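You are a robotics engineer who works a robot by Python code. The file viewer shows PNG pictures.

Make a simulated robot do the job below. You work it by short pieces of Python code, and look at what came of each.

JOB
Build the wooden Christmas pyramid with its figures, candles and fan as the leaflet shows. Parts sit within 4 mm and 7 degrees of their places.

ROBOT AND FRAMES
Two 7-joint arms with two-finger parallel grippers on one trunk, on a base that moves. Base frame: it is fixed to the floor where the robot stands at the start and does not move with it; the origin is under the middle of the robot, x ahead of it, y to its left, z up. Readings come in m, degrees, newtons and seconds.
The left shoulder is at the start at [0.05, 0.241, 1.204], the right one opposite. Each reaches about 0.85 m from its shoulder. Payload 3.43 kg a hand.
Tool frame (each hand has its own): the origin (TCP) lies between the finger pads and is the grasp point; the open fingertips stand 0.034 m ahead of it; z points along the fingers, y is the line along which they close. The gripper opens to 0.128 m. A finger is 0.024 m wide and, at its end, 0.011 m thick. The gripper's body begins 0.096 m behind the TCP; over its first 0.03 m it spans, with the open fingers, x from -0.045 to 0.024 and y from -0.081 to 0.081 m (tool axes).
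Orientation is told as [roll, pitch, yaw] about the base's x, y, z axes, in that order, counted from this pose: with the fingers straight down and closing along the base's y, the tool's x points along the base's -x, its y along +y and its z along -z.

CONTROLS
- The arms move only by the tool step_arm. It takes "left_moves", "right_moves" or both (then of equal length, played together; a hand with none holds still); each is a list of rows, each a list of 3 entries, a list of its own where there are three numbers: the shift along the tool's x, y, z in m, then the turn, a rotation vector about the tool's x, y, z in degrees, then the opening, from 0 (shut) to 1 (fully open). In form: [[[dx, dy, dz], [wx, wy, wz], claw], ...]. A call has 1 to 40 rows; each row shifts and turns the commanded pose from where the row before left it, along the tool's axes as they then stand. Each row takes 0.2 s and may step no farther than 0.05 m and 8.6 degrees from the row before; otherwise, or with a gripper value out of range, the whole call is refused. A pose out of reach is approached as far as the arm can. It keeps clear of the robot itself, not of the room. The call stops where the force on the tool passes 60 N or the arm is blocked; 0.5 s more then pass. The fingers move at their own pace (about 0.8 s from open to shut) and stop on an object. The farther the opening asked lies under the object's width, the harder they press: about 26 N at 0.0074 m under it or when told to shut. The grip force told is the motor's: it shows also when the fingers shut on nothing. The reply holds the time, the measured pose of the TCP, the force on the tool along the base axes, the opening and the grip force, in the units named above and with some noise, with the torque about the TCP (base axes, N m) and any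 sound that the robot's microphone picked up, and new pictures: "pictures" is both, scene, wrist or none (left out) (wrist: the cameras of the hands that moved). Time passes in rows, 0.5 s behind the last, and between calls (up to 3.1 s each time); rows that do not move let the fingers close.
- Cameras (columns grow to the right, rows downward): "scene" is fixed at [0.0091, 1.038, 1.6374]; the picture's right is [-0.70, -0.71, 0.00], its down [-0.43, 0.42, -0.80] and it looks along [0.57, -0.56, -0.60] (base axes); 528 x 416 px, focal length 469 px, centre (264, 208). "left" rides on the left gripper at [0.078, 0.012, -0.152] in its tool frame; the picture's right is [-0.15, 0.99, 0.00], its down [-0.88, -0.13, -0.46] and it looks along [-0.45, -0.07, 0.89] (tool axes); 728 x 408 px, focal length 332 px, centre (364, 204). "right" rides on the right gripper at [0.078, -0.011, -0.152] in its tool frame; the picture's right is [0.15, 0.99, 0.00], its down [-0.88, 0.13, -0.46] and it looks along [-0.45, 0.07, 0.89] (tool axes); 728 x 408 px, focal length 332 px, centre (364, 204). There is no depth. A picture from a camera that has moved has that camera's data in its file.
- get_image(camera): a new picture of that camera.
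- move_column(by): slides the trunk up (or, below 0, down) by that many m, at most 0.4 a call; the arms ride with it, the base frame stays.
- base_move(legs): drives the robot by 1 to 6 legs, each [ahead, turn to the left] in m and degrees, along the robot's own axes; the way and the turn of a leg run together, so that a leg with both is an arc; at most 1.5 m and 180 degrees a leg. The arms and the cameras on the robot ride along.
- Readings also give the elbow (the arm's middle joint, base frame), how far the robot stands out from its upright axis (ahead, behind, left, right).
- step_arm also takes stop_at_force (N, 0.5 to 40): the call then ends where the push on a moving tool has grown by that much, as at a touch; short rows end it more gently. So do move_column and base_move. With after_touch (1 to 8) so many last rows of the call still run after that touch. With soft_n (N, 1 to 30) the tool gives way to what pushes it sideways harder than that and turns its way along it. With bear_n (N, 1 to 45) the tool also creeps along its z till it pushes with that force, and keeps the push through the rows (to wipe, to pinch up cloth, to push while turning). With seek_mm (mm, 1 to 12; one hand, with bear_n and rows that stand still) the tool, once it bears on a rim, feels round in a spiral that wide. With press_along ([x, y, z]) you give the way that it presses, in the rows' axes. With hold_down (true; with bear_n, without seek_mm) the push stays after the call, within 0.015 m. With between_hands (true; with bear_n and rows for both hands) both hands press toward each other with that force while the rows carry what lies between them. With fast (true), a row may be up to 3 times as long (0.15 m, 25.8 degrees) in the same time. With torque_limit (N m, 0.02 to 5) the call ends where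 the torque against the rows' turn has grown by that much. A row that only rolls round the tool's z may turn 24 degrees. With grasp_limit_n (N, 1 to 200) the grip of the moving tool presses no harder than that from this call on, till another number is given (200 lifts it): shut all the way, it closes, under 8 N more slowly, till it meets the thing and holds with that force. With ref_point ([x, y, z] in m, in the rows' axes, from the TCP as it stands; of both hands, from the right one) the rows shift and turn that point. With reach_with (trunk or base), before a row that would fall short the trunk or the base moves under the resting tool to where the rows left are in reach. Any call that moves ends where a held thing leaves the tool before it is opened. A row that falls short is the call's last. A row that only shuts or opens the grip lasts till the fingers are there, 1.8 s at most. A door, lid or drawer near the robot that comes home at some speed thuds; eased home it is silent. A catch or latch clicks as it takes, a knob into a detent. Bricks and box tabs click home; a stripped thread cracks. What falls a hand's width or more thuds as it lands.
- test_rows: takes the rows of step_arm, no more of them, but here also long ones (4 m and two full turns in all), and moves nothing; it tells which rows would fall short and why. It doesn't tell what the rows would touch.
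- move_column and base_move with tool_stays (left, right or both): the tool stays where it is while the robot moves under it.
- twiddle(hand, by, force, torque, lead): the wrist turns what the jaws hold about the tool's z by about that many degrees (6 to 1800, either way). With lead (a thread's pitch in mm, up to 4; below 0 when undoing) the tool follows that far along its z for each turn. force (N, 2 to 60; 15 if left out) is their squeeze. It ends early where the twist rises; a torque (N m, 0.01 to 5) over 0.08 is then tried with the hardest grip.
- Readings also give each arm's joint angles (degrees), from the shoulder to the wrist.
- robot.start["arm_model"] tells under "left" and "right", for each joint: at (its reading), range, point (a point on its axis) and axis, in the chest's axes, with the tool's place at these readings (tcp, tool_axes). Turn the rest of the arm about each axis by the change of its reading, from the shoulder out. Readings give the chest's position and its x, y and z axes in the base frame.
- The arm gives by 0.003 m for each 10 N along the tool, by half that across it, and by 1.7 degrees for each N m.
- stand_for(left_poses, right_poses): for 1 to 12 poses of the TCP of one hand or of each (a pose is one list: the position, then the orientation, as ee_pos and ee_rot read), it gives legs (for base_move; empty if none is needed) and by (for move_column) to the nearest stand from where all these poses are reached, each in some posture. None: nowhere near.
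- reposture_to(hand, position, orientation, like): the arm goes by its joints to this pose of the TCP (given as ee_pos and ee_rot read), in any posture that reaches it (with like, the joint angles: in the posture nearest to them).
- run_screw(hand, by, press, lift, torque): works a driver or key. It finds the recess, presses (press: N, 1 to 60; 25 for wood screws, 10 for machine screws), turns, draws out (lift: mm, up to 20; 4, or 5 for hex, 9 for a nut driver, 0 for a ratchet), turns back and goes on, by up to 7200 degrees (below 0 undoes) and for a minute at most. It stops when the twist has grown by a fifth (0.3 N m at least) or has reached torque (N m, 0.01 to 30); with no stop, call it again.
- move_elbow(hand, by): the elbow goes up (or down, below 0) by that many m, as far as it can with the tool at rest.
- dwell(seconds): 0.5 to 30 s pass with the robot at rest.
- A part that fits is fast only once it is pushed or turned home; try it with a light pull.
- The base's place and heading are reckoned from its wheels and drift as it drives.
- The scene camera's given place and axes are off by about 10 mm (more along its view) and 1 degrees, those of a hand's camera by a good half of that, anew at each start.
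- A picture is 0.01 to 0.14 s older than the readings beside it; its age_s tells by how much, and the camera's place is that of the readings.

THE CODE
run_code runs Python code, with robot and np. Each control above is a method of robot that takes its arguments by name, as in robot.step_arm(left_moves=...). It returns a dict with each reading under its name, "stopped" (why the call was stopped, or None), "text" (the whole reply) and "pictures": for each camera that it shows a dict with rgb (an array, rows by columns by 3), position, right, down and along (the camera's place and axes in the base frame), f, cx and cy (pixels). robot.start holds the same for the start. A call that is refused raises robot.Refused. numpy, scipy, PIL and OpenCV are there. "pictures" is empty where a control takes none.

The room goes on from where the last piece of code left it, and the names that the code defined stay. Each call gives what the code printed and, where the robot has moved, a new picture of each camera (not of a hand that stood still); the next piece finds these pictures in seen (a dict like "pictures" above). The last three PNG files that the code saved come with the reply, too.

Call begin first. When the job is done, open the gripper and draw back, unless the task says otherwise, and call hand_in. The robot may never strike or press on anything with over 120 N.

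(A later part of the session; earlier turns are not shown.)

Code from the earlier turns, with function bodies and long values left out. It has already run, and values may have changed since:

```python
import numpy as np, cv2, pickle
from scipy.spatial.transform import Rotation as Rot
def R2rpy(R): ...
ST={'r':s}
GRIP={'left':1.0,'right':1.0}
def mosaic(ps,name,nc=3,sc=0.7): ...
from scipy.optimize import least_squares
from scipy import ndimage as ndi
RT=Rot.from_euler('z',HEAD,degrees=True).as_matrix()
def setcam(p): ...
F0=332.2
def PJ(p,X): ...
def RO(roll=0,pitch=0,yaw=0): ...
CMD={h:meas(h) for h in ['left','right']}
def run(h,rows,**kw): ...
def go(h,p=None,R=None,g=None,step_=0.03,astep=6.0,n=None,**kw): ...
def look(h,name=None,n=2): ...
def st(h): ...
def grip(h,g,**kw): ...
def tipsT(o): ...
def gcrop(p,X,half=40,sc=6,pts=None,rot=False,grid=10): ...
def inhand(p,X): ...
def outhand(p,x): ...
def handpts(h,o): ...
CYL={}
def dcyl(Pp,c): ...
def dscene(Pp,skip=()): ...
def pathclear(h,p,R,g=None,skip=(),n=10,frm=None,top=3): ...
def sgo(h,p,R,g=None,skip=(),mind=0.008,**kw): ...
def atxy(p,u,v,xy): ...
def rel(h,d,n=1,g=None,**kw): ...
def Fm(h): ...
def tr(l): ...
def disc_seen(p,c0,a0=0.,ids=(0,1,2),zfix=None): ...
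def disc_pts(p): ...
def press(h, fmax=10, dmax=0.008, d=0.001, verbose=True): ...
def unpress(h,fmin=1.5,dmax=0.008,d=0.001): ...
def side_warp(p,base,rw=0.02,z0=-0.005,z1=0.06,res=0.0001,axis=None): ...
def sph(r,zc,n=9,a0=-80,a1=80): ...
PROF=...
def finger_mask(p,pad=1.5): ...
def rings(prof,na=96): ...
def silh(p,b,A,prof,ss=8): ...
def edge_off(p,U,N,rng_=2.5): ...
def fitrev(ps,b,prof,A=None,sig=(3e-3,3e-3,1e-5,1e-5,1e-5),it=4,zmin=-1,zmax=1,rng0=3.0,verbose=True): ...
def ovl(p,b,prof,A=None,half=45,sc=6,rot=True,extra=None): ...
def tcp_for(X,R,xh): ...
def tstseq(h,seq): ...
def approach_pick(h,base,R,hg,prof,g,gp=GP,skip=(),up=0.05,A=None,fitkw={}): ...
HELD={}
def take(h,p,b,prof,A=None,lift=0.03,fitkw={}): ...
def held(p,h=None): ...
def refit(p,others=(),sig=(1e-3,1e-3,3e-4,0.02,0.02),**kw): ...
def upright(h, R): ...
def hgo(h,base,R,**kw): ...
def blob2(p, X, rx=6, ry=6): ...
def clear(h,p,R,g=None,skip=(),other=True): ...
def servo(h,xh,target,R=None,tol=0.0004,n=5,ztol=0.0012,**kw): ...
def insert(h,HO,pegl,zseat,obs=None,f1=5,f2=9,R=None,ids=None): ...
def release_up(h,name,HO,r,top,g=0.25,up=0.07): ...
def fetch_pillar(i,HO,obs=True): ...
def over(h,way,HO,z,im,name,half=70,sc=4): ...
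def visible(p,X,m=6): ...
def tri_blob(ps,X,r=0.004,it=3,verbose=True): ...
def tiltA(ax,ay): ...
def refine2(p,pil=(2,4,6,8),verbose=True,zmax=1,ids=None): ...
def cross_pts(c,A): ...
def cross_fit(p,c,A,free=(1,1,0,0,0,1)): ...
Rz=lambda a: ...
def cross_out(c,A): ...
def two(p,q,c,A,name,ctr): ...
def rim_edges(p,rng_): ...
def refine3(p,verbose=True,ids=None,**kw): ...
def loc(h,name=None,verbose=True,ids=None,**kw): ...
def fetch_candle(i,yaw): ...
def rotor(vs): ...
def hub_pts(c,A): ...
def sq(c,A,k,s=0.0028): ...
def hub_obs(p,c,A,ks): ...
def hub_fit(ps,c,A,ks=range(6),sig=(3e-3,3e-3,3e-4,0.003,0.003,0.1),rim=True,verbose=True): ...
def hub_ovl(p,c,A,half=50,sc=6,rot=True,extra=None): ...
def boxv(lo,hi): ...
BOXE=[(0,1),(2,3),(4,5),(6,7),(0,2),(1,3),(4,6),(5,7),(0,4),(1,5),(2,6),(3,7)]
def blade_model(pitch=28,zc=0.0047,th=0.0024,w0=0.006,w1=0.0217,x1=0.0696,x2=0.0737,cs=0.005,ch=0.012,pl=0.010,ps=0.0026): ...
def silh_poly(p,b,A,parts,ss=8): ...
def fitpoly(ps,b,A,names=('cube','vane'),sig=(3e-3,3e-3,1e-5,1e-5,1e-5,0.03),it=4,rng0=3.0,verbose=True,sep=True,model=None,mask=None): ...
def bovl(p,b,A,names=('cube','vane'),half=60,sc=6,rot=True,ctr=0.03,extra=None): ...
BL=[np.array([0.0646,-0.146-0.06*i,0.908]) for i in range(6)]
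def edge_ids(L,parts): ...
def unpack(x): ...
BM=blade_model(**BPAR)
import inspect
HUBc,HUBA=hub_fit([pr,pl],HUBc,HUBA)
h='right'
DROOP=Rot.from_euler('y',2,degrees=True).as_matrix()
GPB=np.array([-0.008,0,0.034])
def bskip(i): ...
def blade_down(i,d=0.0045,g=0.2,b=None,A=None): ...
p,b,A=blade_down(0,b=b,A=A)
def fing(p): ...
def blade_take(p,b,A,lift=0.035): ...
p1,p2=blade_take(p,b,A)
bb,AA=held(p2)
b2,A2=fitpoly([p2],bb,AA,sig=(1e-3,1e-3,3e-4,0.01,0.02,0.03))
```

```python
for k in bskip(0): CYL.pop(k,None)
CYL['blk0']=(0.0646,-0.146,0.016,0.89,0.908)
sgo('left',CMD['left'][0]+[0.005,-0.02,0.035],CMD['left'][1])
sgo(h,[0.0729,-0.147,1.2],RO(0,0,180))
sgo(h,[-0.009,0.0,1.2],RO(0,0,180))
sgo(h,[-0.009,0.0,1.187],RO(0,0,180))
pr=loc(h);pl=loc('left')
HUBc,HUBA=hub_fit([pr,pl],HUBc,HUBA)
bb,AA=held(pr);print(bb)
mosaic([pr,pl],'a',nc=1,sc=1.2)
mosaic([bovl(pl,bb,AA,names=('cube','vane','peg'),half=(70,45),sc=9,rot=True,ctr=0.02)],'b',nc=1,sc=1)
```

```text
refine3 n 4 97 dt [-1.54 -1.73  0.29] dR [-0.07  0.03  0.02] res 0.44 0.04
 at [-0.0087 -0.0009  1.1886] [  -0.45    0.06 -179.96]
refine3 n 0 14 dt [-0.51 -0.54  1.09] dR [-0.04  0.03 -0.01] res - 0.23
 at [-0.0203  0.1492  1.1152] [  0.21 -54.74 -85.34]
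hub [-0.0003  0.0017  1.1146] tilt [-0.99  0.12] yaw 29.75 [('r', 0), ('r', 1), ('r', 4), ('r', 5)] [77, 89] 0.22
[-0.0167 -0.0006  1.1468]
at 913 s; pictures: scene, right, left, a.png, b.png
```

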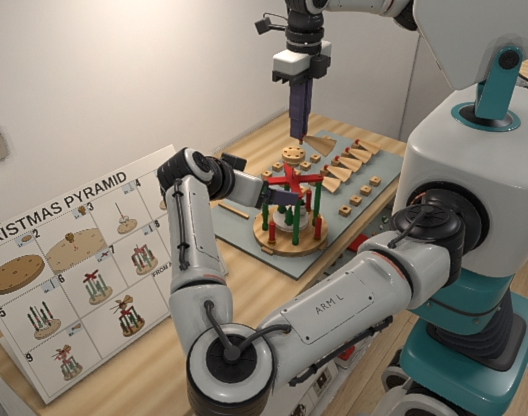

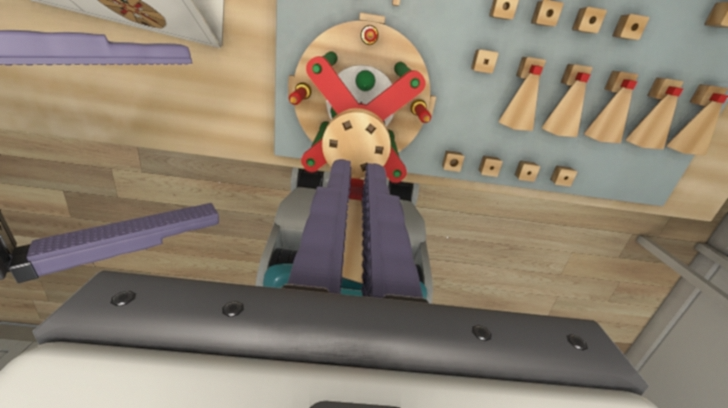

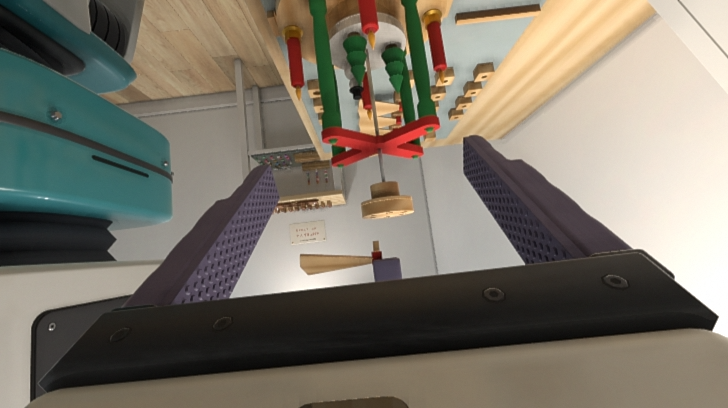

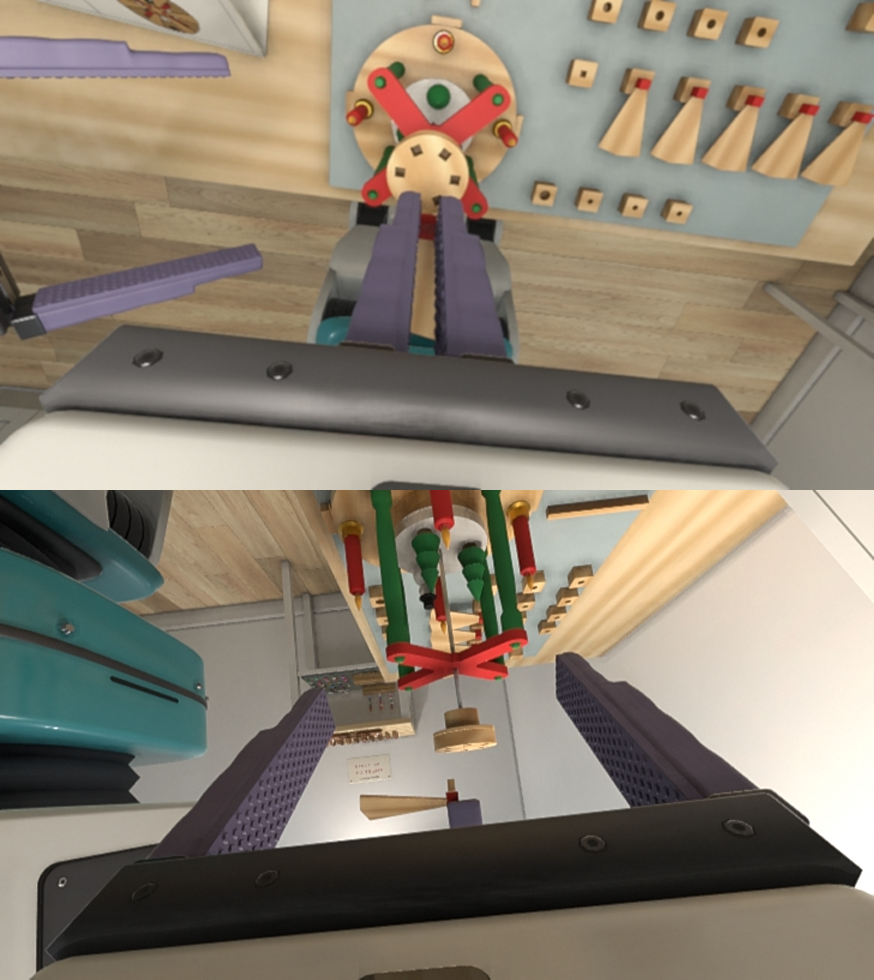

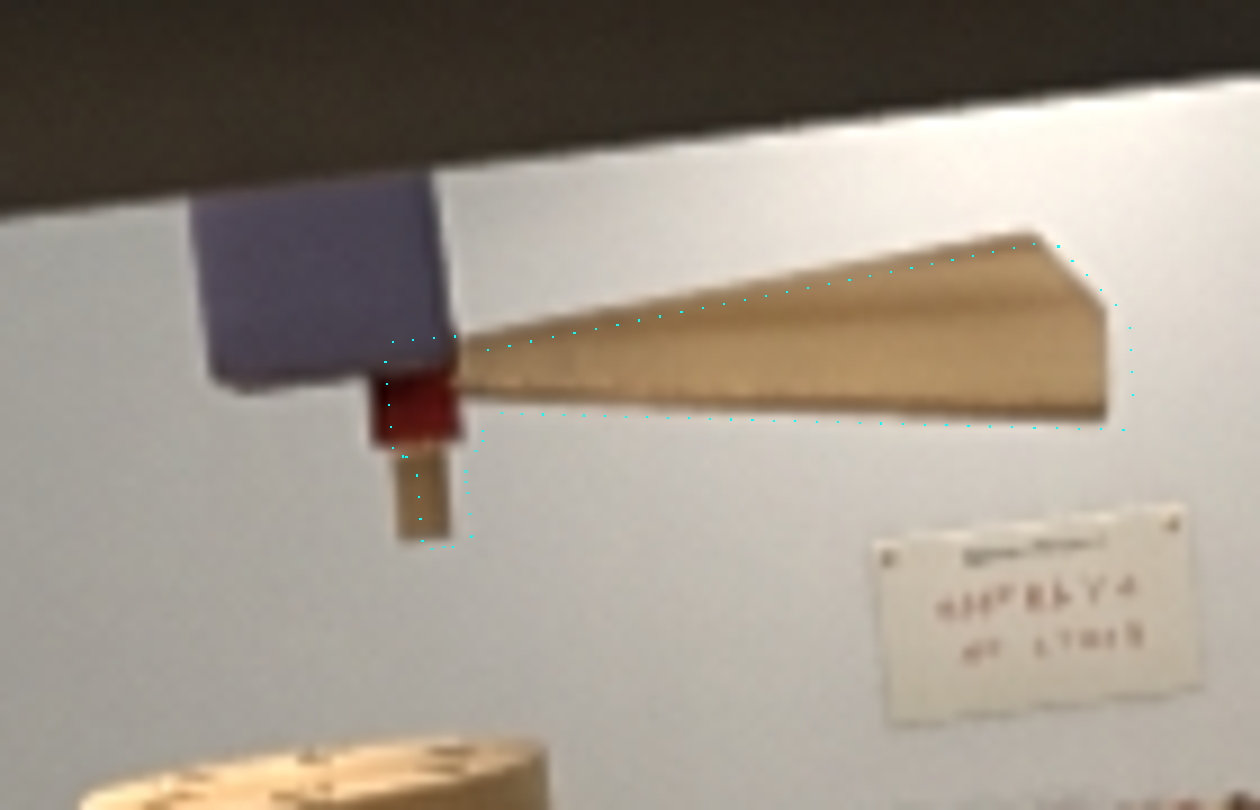

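```python
def bmask(p,L,U,N): return ~((L[:,2]>0.0062)&(L[:,0]<0.0075))
print({k:(v[0].min(0),v[0].max(0)) for k,v in BM.items()})
b2,A2=fitpoly([pl],bb+[0.002,0,0.001],AA,names=('cube','vane','peg'),sig=(3e-3,1e-3,3e-3,0.01,0.05,0.01),mask=bmask)
# peg dims
def fit_dims(p,b,A):
    out=[]
    L,U,N=silh_poly(p,b,A,[BM[n] for n in ('cube','vane','peg')]);off,ok=edge_off(p,U,N,1.5);ok&=bmask(p,L,U,N)
    s=np.linalg.norm(b-p['o'])/F0*1e3
    for nm,m in [('peg in',(L[:,2]<-0.001)&(L[:,2]>-0.009)&(L[:,0]<0)),('peg out',(L[:,2]<-0.001)&(L[:,2]>-0.009)&(L[:,0]>0)),('peg end',L[:,2]<-0.0099),('cube in',(L[:,2]>0.0005)&(L[:,0]<-0.004)),('cube out',(L[:,2]>0.0005)&(L[:,0]>0.004)&(L[:,0]<0.0049)),('cube bot',(abs(L[:,2])<1e-5)),('vane tip',L[:,0]>0.0705)]:
        m=m&ok;print(nm,m.sum(),(off[m]*s).round(2))
fit_dims(pl,b2,A2)
print(PROF['hub'])
cl,Al=hub_fit([pl],HUBc,HUBA,ks=[],sig=(3e-3,1e-5,3e-3,0.01,0.02,1e-4))
mosaic([bovl(pl,b2,A2,names=('cube','vane','peg'),half=(70,30),sc=9,rot=True,ctr=0.02),hub_ovl(pl,cl,Al,half=(70,30),sc=9)],'c',nc=1,sc=1)
```

```text
{'cube': (array([-0.0048, -0.0048,  0.    ]), array([0.0048, 0.0048, 0.012 ])), 'vane': (array([ 0.005 , -0.02  , -0.0037]), array([0.0745, 0.02  , 0.0181])), 'peg': (array([-0.0026, -0.0026, -0.01  ]), array([0.0026, 0.0026, 0.    ]))}
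blade [-0.0145 -0.0016  1.1483] rpy [   0.31    2.16 -179.83] n [133] med 0.07 grow [0.17]
peg in 6 [0.3  0.24 0.18 0.1  0.1  0.17]
peg out 28 [-0.11 -0.02 -0.03  0.04  0.24  0.32  0.27  0.3   0.39  0.37  0.38  0.39  0.35  0.33  0.32  0.28  0.24  0.22  0.19  0.18  0.15  0.09  0.1   0.17
  0.26  0.3   0.35  0.37]
peg end 4 [0.32 0.37 0.41 0.46]
cube in 5 [ 0.06  0.01 -0.07 -0.18 -0.23]
cube out 3 [ 0.15 -0.06 -0.17]
cube bot 6 [0.23 0.21 0.2  0.25 0.04 0.23]
vane tip 17 [-0.11 -0.05 -0.01 -0.01 -0.    0.02  0.04  0.05  0.05  0.12  0.23  0.22  0.19  0.19  0.2   0.19  0.12]
[[ 0.0135 -0.0305]
 [ 0.0135 -0.014 ]
 [ 0.0251 -0.014 ]
 [ 0.0251  0.    ]]
hub [0.0007 0.0017 1.1144] tilt [-0.29 -0.15] yaw 29.75 [] [113]
at 913 s; pictures: c.png
```

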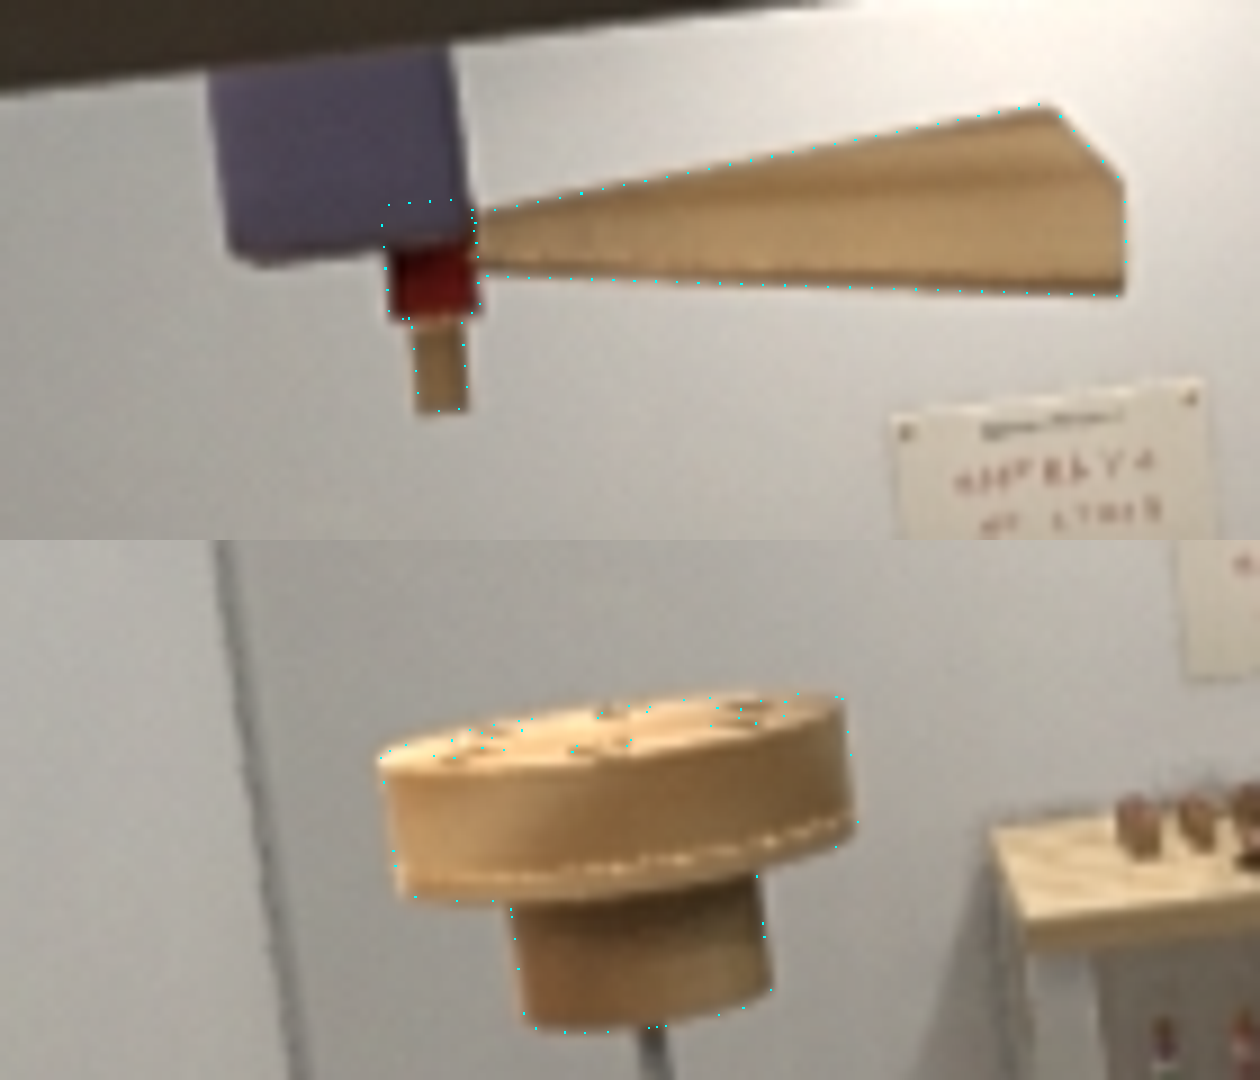

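```python
BM['peg']=(boxv([-0.0027,-0.0027,-0.0102],[0.0027,0.0027,0]),BOXE)
def rv(x): return Rot.from_rotvec(x).as_matrix()
def woodok(p,U,N):
    ui=np.round(U-N*2.5).astype(int).clip([0,0],[727,407]);cc=p['rgb'][ui[:,1],ui[:,0]].astype(float)+1
    return (cc[:,0]>cc[:,1]*1.1)&(cc[:,0]<cc[:,1]*1.65)&(cc[:,1]>cc[:,2]*1.12)
def covered(p,U,solids,pad=1.5):
    m=np.zeros((408,728),np.uint8)
    for V in solids: cv2.fillConvexPoly(m,cv2.convexHull(np.round(PJ(p,V)).astype(np.int32)),1)
    if not m.any(): return np.zeros(len(U),bool)
    d=ndi.distance_transform_edt(m==0);ui=np.round(U).astype(int).clip([0,0],[727,407]);return d[ui[:,1],ui[:,0]]<=pad
INHUB=[]
def hub_blade(c,A,k,dz=0): return hub_pts(c,A)[k]+A[:,2]*dz,A@Rz(60*k)@DROOP
def placed_solids(c,A):
    out=[]
    for k in INHUB:
        b_,A_=hub_blade(c,A,k);out+=[b_+BM[n][0]@A_.T for n in ('cube','vane')]
    return out
def rfingers(pr):
    o=pr['open']/2
    return [outhand(pr,np.array([[x,s*y,z] for x in (-0.012,0.012) for y in (o,o+0.012) for z in (-0.05,0.034)])) for s in (1,-1)]
LOFF=np.zeros(3)
def joint(pr,pl,c,A,bsig=(4e-4,1.5e-4,1e-3,0.01,0.035,0.01),hsig=(3e-3,3e-3,1.5e-3,0.012,0.012,0.1),verbose=True,update=True):
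    global LOFF
    b0,B0=held(pr,'right');c0=np.array(c,float);A0=A.copy()
    if 'tJ' not in pl: pl['tJ'],pl['RJ']=pl['tT'].copy(),pl['RT'].copy()
    sig=np.r_[hsig,bsig,[2.5e-3]*3,[0.004]*3,0.15,0.15];x=np.zeros(20)
    def ap(x):
        pl['tT']=pl['tJ']+x[12:15];pl['RT']=rv(x[15:18])@pl['RJ'];setcam(pl)
        return c0+x[:3],rv(x[3:6])@A0,b0+B0@x[6:9],B0@rv(x[9:12])
    x[12:15]=LOFF
    for it in range(4):
        c1,A1,b1,B1=ap(x);rg=3.0 if it<2 else 1.3
        PS=placed_solids(c1,A1);BS=[b1+BM[n][0]@B1.T for n in ('cube','vane','peg')];FS=rfingers(pr)
        ks=[k for k in range(6) if k not in INHUB and not covered(pr,PJ(pr,sq(c1,A1,k)),PS+BS,0.5).any()]
        obs=hub_obs(pr,c1,A1,ks);DH=[];DB=[]
        for j,p in enumerate((pr,pl)):
            L,U,N=silh(p,c1,A1,PROF['hub']);off,ok=edge_off(p,U,N,rg);ok&=woodok(p,U,N)&~covered(p,U,PS+BS+(FS if j else []))
            DH.append((j,p,L[ok],U[ok]+off[ok,None]*N[ok],N[ok],0.9 if j==0 else 0.5))
        L,U,N=silh_poly(pl,b1,B1,[BM[n] for n in ('cube','vane','peg')]);off,ok=edge_off(pl,U,N,rg)
        hubV=c1+np.array([[0.0251*np.cos(a),0.0251*np.sin(a),z] for a in np.linspace(0,6.28,24) for z in (0,-0.014)])@A1.T
        ok&=~covered(pl,U,FS,1.0)&~covered(pl,U,PS+[hubV],1.2)
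        DB.append((1,pl,L[ok],U[ok]+off[ok,None]*N[ok],N[ok],np.where(L[ok,0]>0.0052,0.8,0.3)))
        L=np.array([[-0.00476,y,0] for y in np.linspace(-0.003,0.003,7)]);U=PJ(pr,b1+L@B1.T);d=U[-1]-U[0];n=np.array([d[1],-d[0]]);n/=np.linalg.norm(n);n*=-np.sign(n[1]);N=np.tile(n,(7,1))
        fm=pr.get('fm');pr['fm']=np.zeros((408,728),bool);off,ok=edge_off(pr,U,N,1.5);pr['fm']=finger_mask(pr)
        DB.append((0,pr,L[ok],U[ok]+off[ok,None]*N[ok],N[ok],0.6))
        def res(x):
            c2,A2,b2,B2=ap(x);Y=hub_pts(c2,A2);xx=x.copy()
            return np.concatenate([(PJ(p,Y[k])-u)/0.12 for p,k,u in obs]+[(((PJ(p,c2+L@A2.T)-U)*N).sum(1)+x[18+j])/w for j,p,L,U,N,w in DH]+[(((PJ(p,b2+L@B2.T)-U)*N).sum(1)+x[18+j])/w for j,p,L,U,N,w in DB]+[xx/sig])
        f=least_squares(res,x,x_scale=np.r_[np.minimum(sig[:18],([1e-3]*3+[0.02]*3)*3),0.3,0.3],loss='soft_l1',f_scale=0.8);x=f.x
    c2,A2,b2,B2=ap(x);LOFF=x[12:15].copy()
    if update: HELD['right'].update(b=inhand(pr,b2),A=pr['RT'].T@B2)
    if verbose:
        print('hub',c2,'tilt',np.degrees(A2[:2,2]).round(2),'yaw',np.degrees(np.arctan2(A2[1,0],A2[0,0])).round(2),[k for _,k,_ in obs],'n',[len(d[2]) for d in DH+DB],'maxres',(np.abs(f.fun[:2*len(obs)]).max()*0.12).round(2) if obs else '')
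        print(' blade inhand mm',(inhand(pr,b2)*1e3).round(2),'d',(x[6:9]*1e3).round(2),np.degrees(x[9:12]).round(2),'loff',(x[12:15]*1e3).round(2),np.degrees(x[15:18]).round(2),'grow',x[18:].round(2))
    return c2,A2,b2,B2
def jovl(pr,pl,c,A,b,B,name,hl=(60,32)):
    def ov(p,half,sc,rot,ctr):
        U=np.r_[silh(p,c,A,PROF['hub'])[1][::3],PJ(p,np.concatenate([sq(c,A,k) for k in range(6)])),silh_poly(p,b,B,[BM[n] for n in ('cube','vane','peg')])[1][::2]]
        return gcrop(p,ctr,half,sc,U,rot=rot)
    mosaic([ov(pl,hl,9,True,(b+c)/2+B[:,0]*0.01),ov(pr,hl,9,False,c)],name,nc=1,sc=1)
LOFF=np.array([-0.002,0,-0.0015])
HUBc,HUBA,bb,AA=joint(pr,pl,HUBc,HUBA)
jovl(pr,pl,HUBc,HUBA,bb,AA,'a',hl=(60,40))
sgo(h,[0,0.009,1.178],RO(0,0,90))
pr=loc(h);pl=loc('left')
HUBc,HUBA,bb,AA=joint(pr,pl,HUBc,HUBA,bsig=(2e-4,6e-4,5e-4,0.02,0.005,0.02))
jovl(pr,pl,HUBc,HUBA,bb,AA,'b',hl=(60,40))
```

```text
hub [-0.0004  0.0016  1.1148] tilt [-0.3   0.08] yaw 29.66 [0, 1, 4, 5] n [73, 113, 135, 7] maxres 0.14
 blade inhand mm [-7.38 -0.01 39.78] d [-0.76 -0.03  1.96] [ 0.97  0.32 -0.14] loff [-1.41  2.15  0.66] [ 0.06 -0.27  0.02] grow [0.18 0.1 ]
refine3 n 0 96 dt [-0.92 -0.14  0.03] dR [-0.01  0.03 -0.  ] res - 0.05
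 at [-0.0003  0.0104  1.1772] [-0.04  0.4  90.18]
refine3 n 0 15 dt [-0.44 -0.66  1.11] dR [-0.04  0.03 -0.01] res - 0.29
 at [-0.0202  0.1492  1.1153] [  0.21 -54.74 -85.34]
hub [0.0003 0.002  1.1141] tilt [0.47 0.01] yaw 29.61 [3, 4, 5] n [68, 108, 83, 7] maxres 0.1
 blade inhand mm [-7.38 -0.26 39.61] d [-0.01 -0.25  0.17] [-1.03  0.02 -0.03] loff [-1.09  8.81  0.91] [-0.05 -0.05 -0.01] grow [0.25 0.17]
at 917 s; pictures: scene, right, a.png, b.png
```

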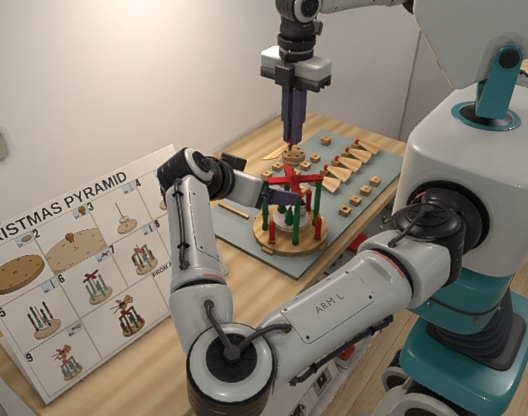

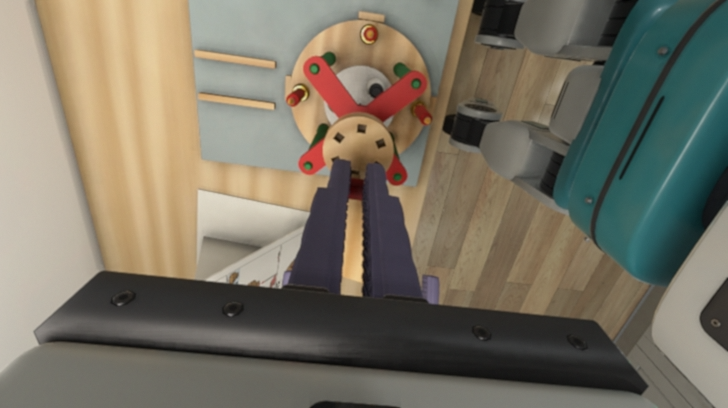

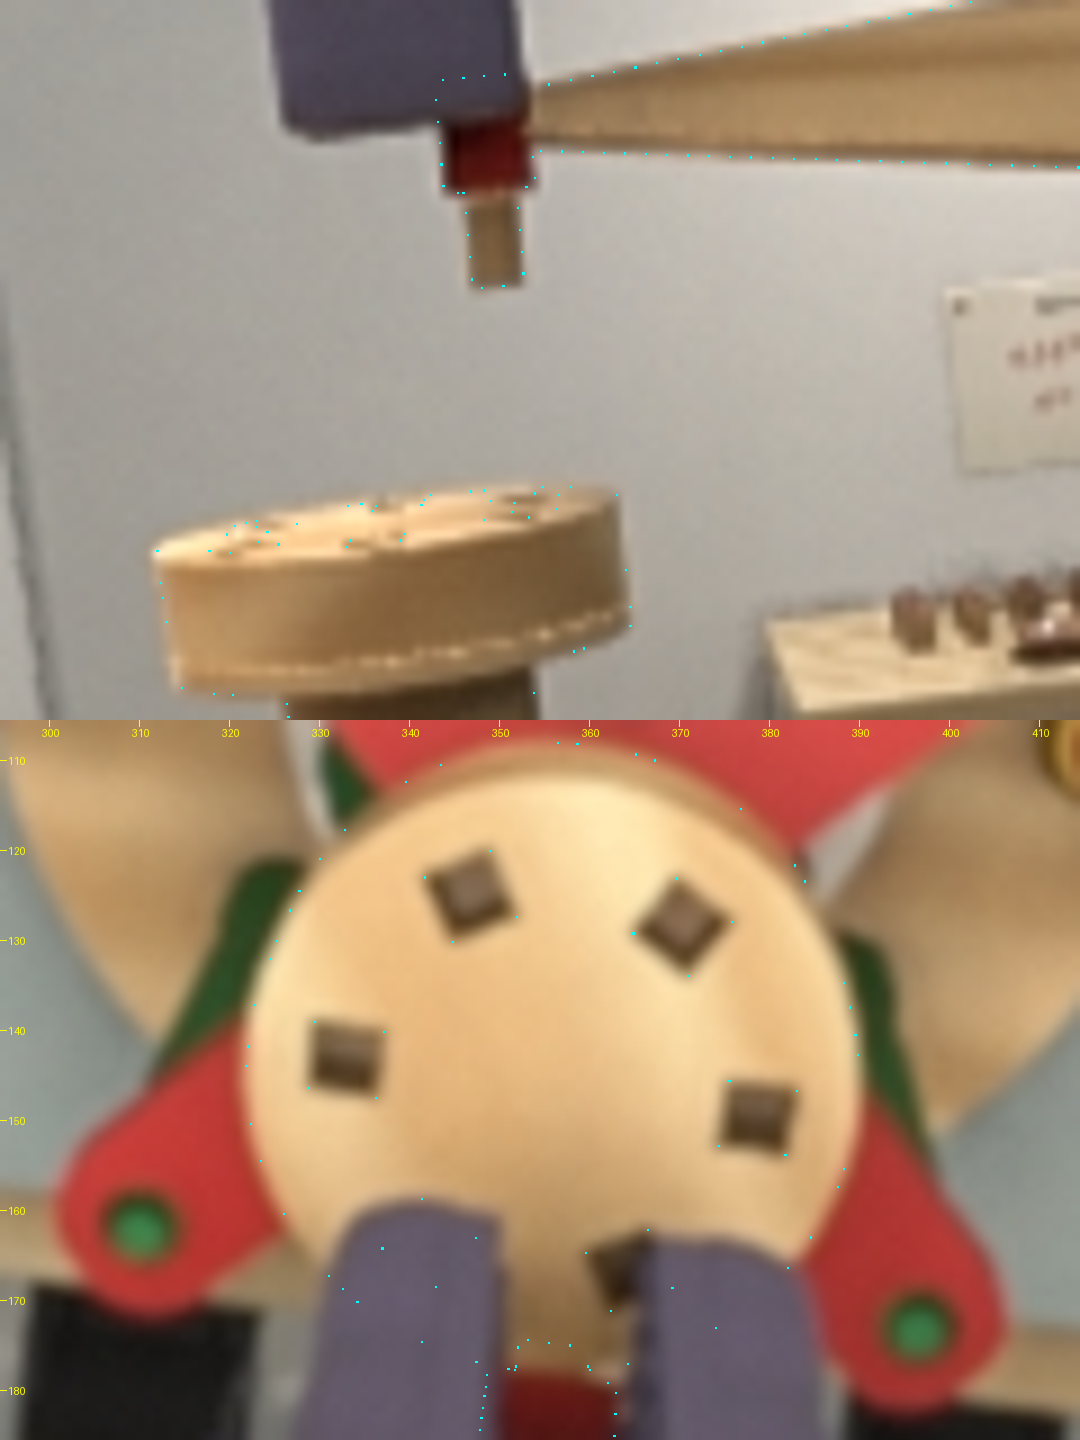

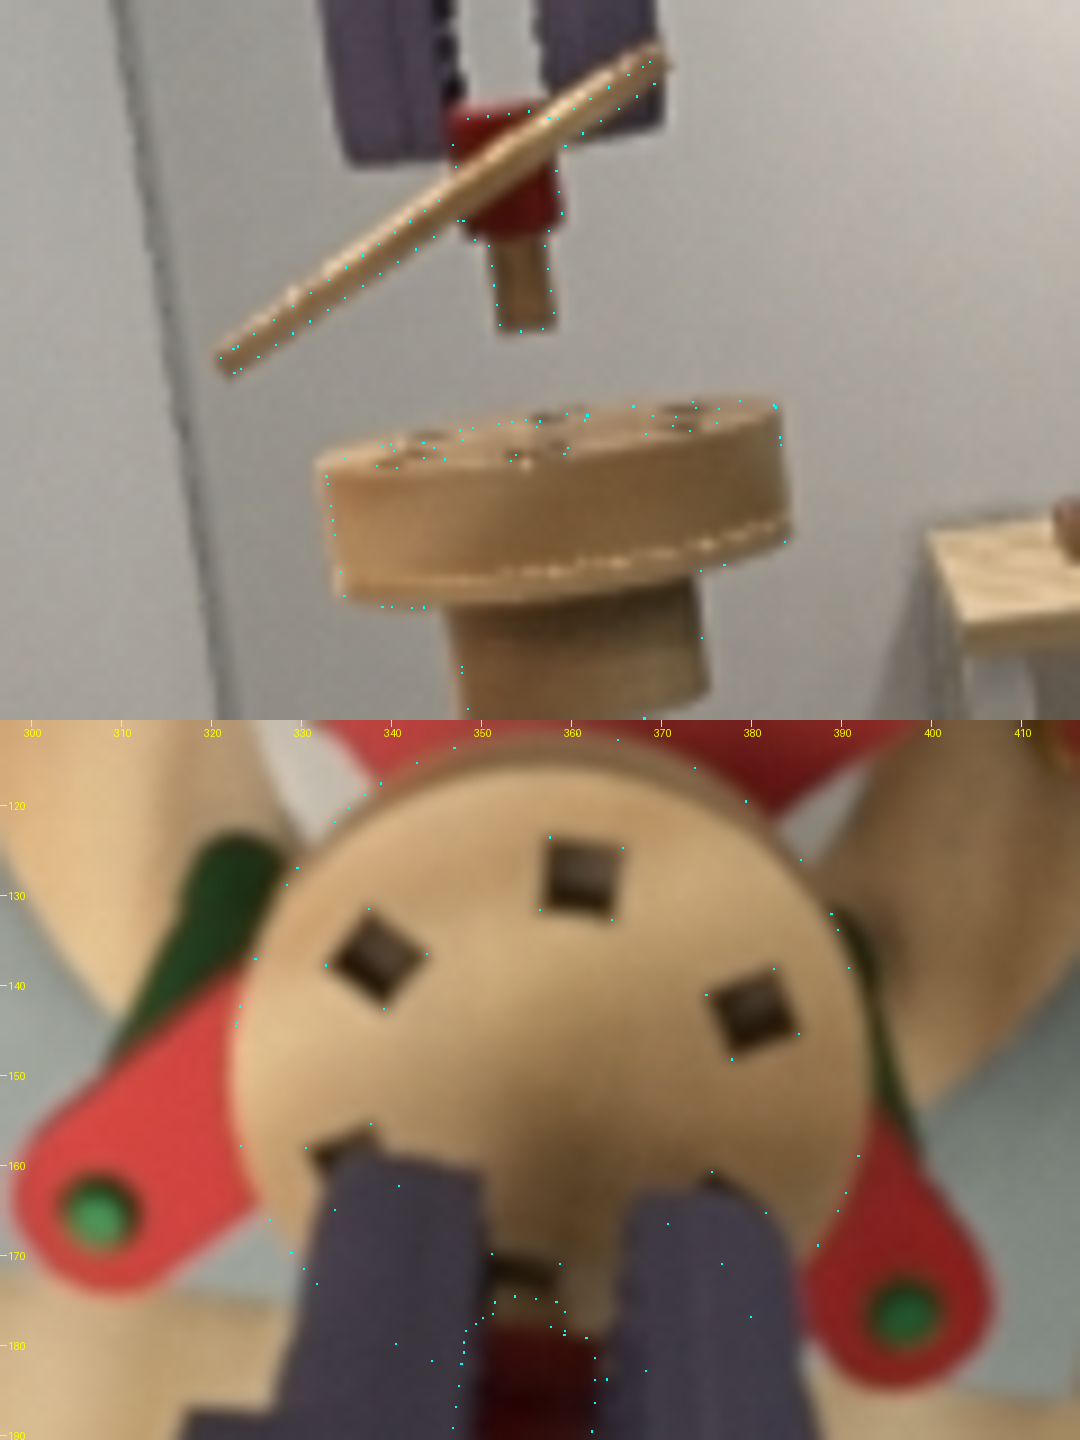

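```python
src=inspect.getsource(joint).replace("[2.5e-3]*3","[2.5e-3,7e-4,2.5e-3]").replace("x[12:15]=LOFF","x[12:15]=LOFF*[1,0,1]").replace("0.0052,0.8,0.3","0.0052,1.0,0.3")
exec(src);JSRC=src
PEG=0.0102
def yawof(A): return np.degrees(np.arctan2(A[1,0],A[0,0]))
def blade_R(k,tiltw=0.5):
    t=HUBA[:2,2]*tiltw;A=rv([-t[1],t[0],0])@Rz(yawof(HUBA)+60*k)
    return A@HELD[h]['A'].T
def pegtip(): return HELD[h]['b']+HELD[h]['A']@[0,0,-PEG]
def turn_to(yaw_to,yaw_from,p,g=None):
    p0=CMD[h][0].copy();n=int(abs(yaw_to-yaw_from)/70)+1
    for t in np.linspace(0,1,n+1)[1:]: sgo(h,p0+(np.asarray(p)-p0)*t,RO(0,0,yaw_from+(yaw_to-yaw_from)*t),g=g)
TIGHT=(1.5e-4,1e-4,3e-4,0.003,0.004,0.003)
def bmeasure(k,bsig=TIGHT,verbose=True,update=False):
    global HUBc,HUBA,bb,AA,pr,pl
    pr=loc(h,verbose=False);pl=look('left')
    HUBc,HUBA,bb,AA=joint(pr,pl,HUBc,HUBA,bsig=bsig,verbose=verbose,update=update)
    tip=bb+AA@[0,0,-PEG];Hk=HUBA@Rz(60*k);e=(tip-hub_pts(HUBc,HUBA)[k])@Hk
    ang=np.degrees(Rot.from_matrix(Hk.T@AA).as_rotvec());print('  tip rel hole (rad,tan,up) mm',(e*1e3).round(2),'ang',ang.round(2))
    return e,ang,Hk
def blade_servo(k,gap=0.002,n=6,tol=0.00022):
    for i in range(n):
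        e,ang,Hk=bmeasure(k,verbose=(i==0))
        if max(abs(e[0]),abs(e[1]))<tol and abs(e[2]-gap)<0.001 and abs(ang[2])<1: return True
        if i==n-1: return False
        d=-(e-[0,0,gap]);d=d*np.where(np.abs(d)<0.0025,0.75,1.0)
        if np.linalg.norm(d)<0.0007: d[2]=0.0007*(1 if e[2]<gap else -1)
        R=blade_R(k)
        if np.degrees(Rot.from_matrix(R@CMD[h][1].T).magnitude())<0.7: R=CMD[h][1]
        tip=outhand(pr,pegtip());go(h,tip+Hk@d-R@pegtip(),R,step_=0.004)
rel(h,[0,0,0.008],2)
turn_to(210,90,[-0.007,-0.003,1.186])
k=3;R=blade_R(k);print(R2rpy(R))
go(h,tcp_for(hub_pts(HUBc,HUBA)[k]+[0,0,0.006],R,pegtip()),R,step_=0.005)
ok=blade_servo(k);print(ok)
jovl(pr,pl,HUBc,HUBA,bb,AA,'c',hl=(60,40))
```

```text
[  -0.031    -2.5438 -150.13  ]
 at [-0.0079 -0.0021  1.1682] [   0.13   -2.23 -150.3 ]
hub [-0.0005  0.0015  1.1147] tilt [ 0.12 -0.31] yaw 29.54 [0, 1, 5] n [80, 102, 134, 7] maxres 0.16
 blade inhand mm [-7.2  -0.23 39.74] d [-0.17  0.03 -0.13] [ 0.12 -0.04 -0.04] loff [-2.17  0.61  2.1 ] [ 0.18 -0.01  0.02] grow [0.08 0.07]
  tip rel hole (rad,tan,up) mm [-0.22 -0.62  3.94] ang [ 0.49  0.03 -0.13]
 at [-0.0076 -0.0033  1.1672] [   0.14   -2.25 -150.32]
  tip rel hole (rad,tan,up) mm [0.26 0.59 2.87] ang [ 0.72 -0.09 -0.1 ]
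 at [-0.0076 -0.0032  1.1672] [   0.14   -2.24 -150.31]
  tip rel hole (rad,tan,up) mm [0.21 0.46 2.84] ang [ 0.55  0.01 -0.24]
 at [-0.0081 -0.0024  1.1662] [   0.13   -2.25 -150.26]
  tip rel hole (rad,tan,up) mm [ 0.35 -0.47  1.79] ang [ 0.68 -0.23 -0.09]
 at [-0.0071 -0.0024  1.1664] [   0.13   -2.28 -150.26]
  tip rel hole (rad,tan,up) mm [-0.46  0.04  2.27] ang [ 0.61 -0.2  -0.2 ]
 at [-0.0071 -0.0024  1.1665] [   0.13   -2.28 -150.27]
  tip rel hole (rad,tan,up) mm [-0.43  0.07  2.1 ] ang [ 0.57 -0.06 -0.16]
False
at 932 s; pictures: scene, right, c.png
```

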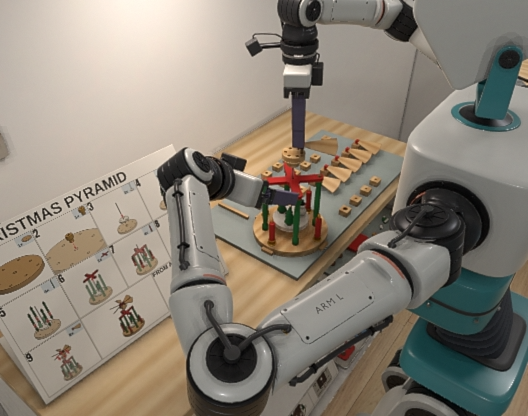

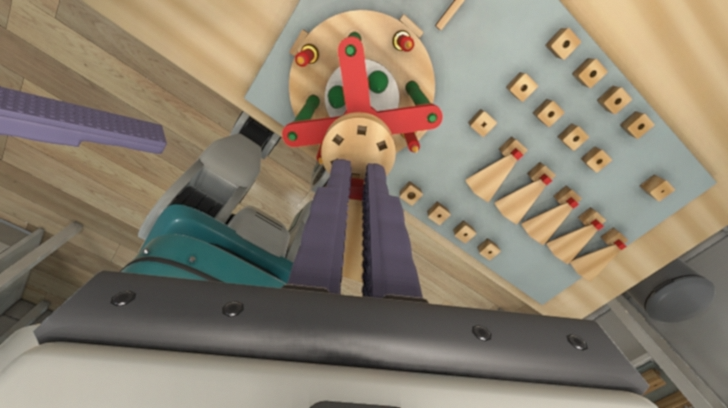

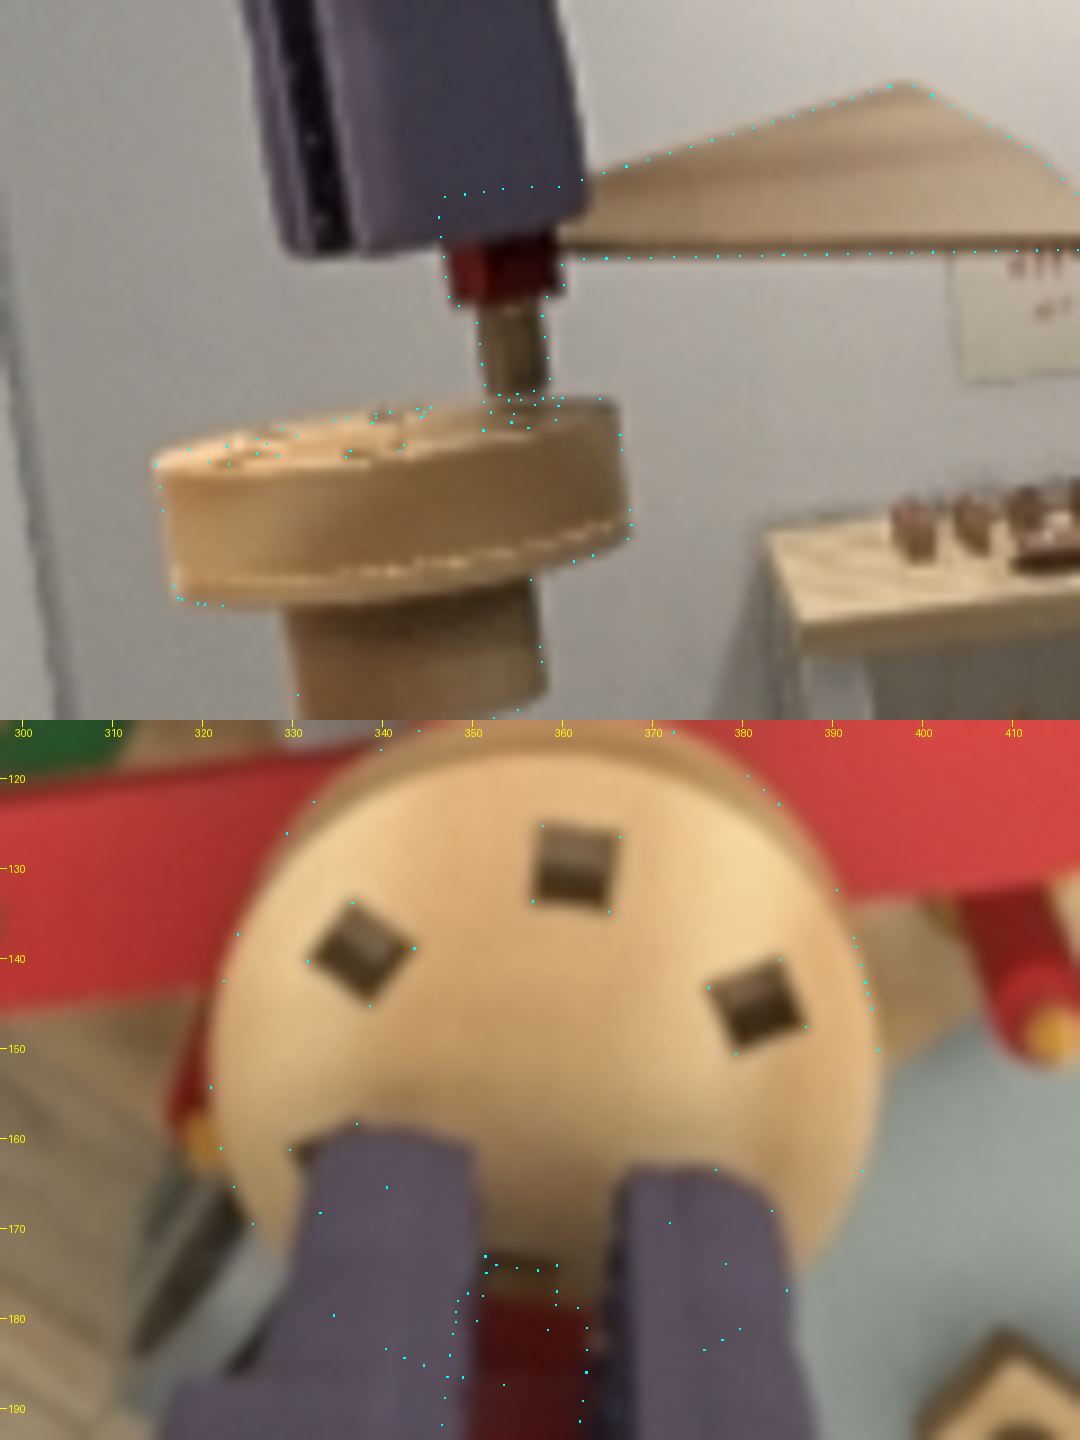

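```python
Hk=HUBA@Rz(60*k)
def blade_down_try(k,e,Hk,depth=0.004,f=3):
    R=CMD[h][1];n=int(np.ceil((e[2]+depth)/0.001));dz=(e[2]+depth)/n
    rows=[[(R.T@Hk@np.array([-e[0],-e[1],-dz*0.5])).tolist(),[0,0,0],GRIP[h]],[(R.T@Hk@np.array([0,0,-dz*0.5])).tolist(),[0,0,0],GRIP[h]]]+[[(R.T@Hk@np.array([0,0,-dz])).tolist(),[0,0,0],GRIP[h]]]*(n-1)
    r=run(h,rows,stop_at_force=f);print('F',Fm(h).round(1))
    return bmeasure(k)
e,ang,Hk=blade_down_try(k,np.array([-0.0004,0.00007,0.0021]),Hk)
jovl(pr,pl,HUBc,HUBA,bb,AA,'a',hl=(60,40))
```

```text
STOPPED: stopped in row 7 (right hand): the force on the tool changed by as much as was asked; the commanded pose now lies on the row's line, as far along as the tool got
F [-0.3  0.3  1.4]
 at [-0.0083 -0.0036  1.1641] [   0.16   -2.21 -150.28]
hub [-0.0014  0.0013  1.1149] tilt [-2.34 -2.01] yaw 28.98 [0, 1, 5] n [74, 93, 118, 4] maxres 0.13
 blade inhand mm [-7.24 -0.25 39.78] d [-0.13  0.01 -0.18] [ 0.17 -0.08 -0.06] loff [-2.35  0.55  2.37] [ 0.17 -0.    0.05] grow [0.09 0.05]
  tip rel hole (rad,tan,up) mm [0.09 0.92 0.39] ang [ 0.86 -2.97  0.42]
at 936 s; pictures: scene, a.png
```

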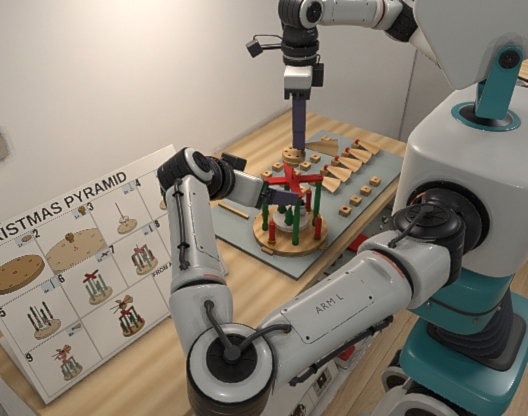

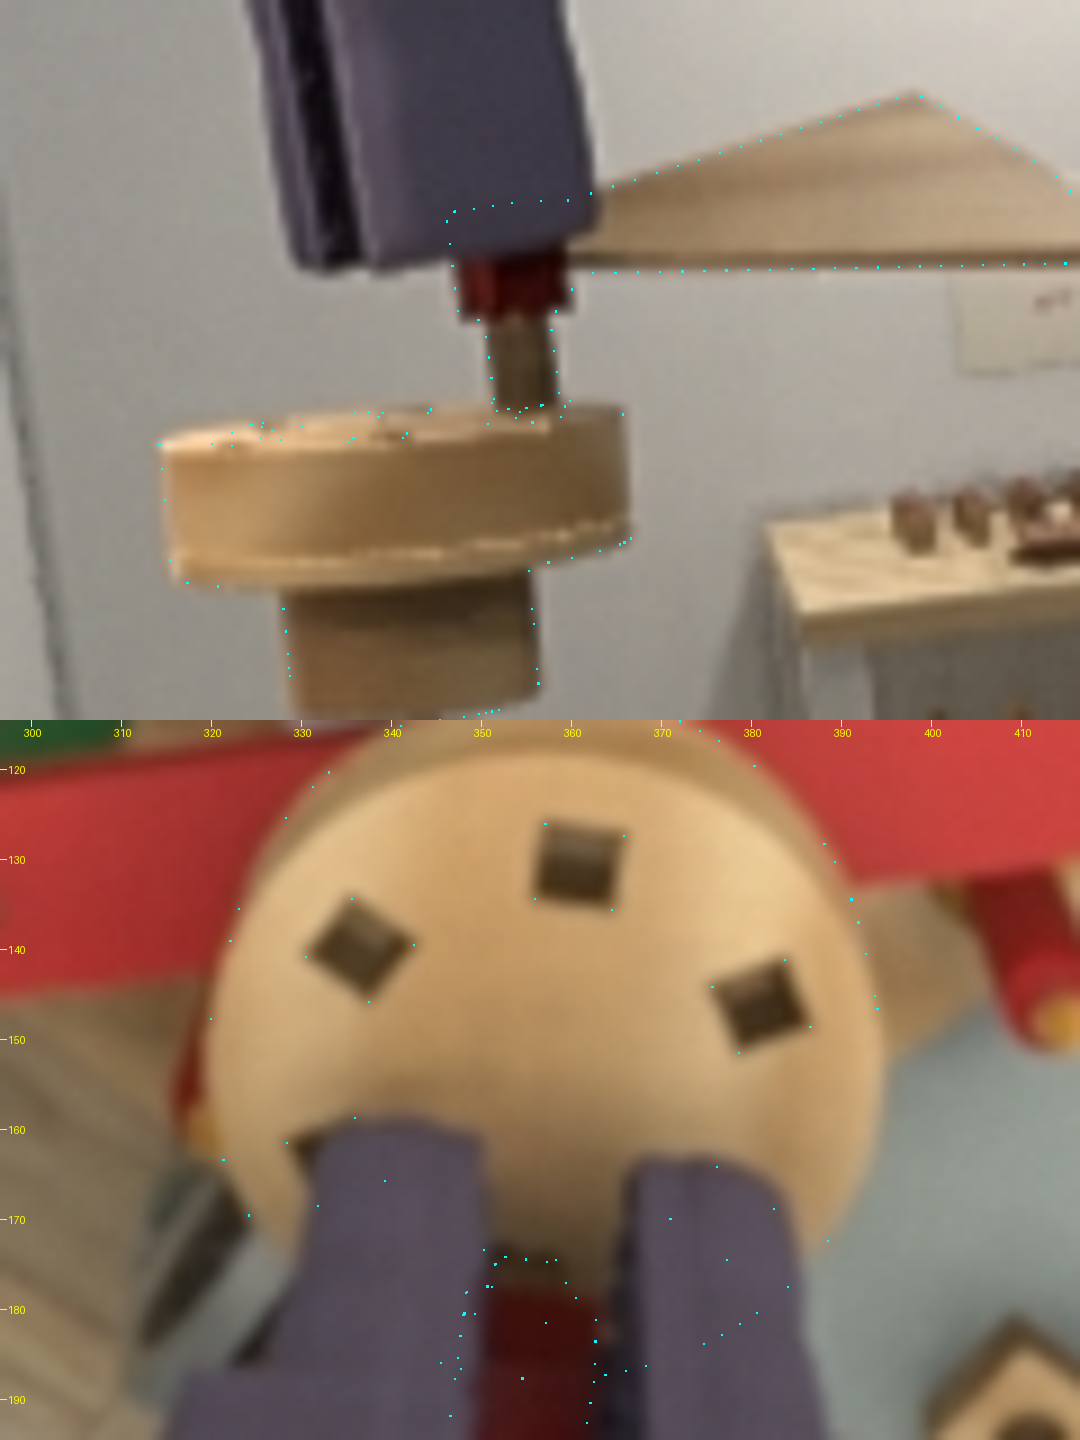

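```python
rel(h,[0,0,0.004],4)
e,ang,Hk=bmeasure(k)
def excursion(d,up=0.006,lat=np.array([0.002,0.002,0])):
    # net shift d (table frame), reached always by the same way: up and aside, back, then straight down
    R=CMD[h][1];d=np.asarray(d,float);z=np.array([0,0,1.])
    seq=[z*up*0.5,z*up*0.5+lat+d,0*z,-lat*0.5,-lat*0.5,0*z]+[-z*up/6]*6
    return run(h,[[(R.T@s).tolist(),[0,0,0],GRIP[h]] for s in seq])
for i in range(3):
    excursion([0,0,0]);e,ang,Hk=bmeasure(k,verbose=False)
```

```text
at [-0.0083 -0.0031  1.1679] [   0.07   -2.28 -150.31]
hub [-0.0003  0.0007  1.1151] tilt [-1.88 -2.18] yaw 28.71 [0, 1, 5] n [81, 99, 129, 3] maxres 0.14
 blade inhand mm [-7.19 -0.25 39.84] d [-0.18  0.01 -0.24] [ 0.1  -0.06 -0.04] loff [-1.73  0.21  2.27] [ 0.1  -0.08  0.02] grow [0.05 0.06]
  tip rel hole (rad,tan,up) mm [ 0.36 -0.63  3.89] ang [ 1.08 -2.7   0.67]
 at [-0.0083 -0.0031  1.1676] [   0.07   -2.29 -150.31]
  tip rel hole (rad,tan,up) mm [ 0.26 -0.6   3.77] ang [ 1.09 -2.54  0.69]
 at [-0.0086 -0.0028  1.168 ] [   0.08   -2.29 -150.31]
  tip rel hole (rad,tan,up) mm [ 0.46 -0.94  4.14] ang [ 1.26 -2.28  0.74]
 at [-0.0085 -0.004   1.1683] [   0.11   -2.26 -150.27]
  tip rel hole (rad,tan,up) mm [0.74 0.24 4.69] ang [ 1.16 -2.26  0.7 ]
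at 949 s; pictures: scene, right
```

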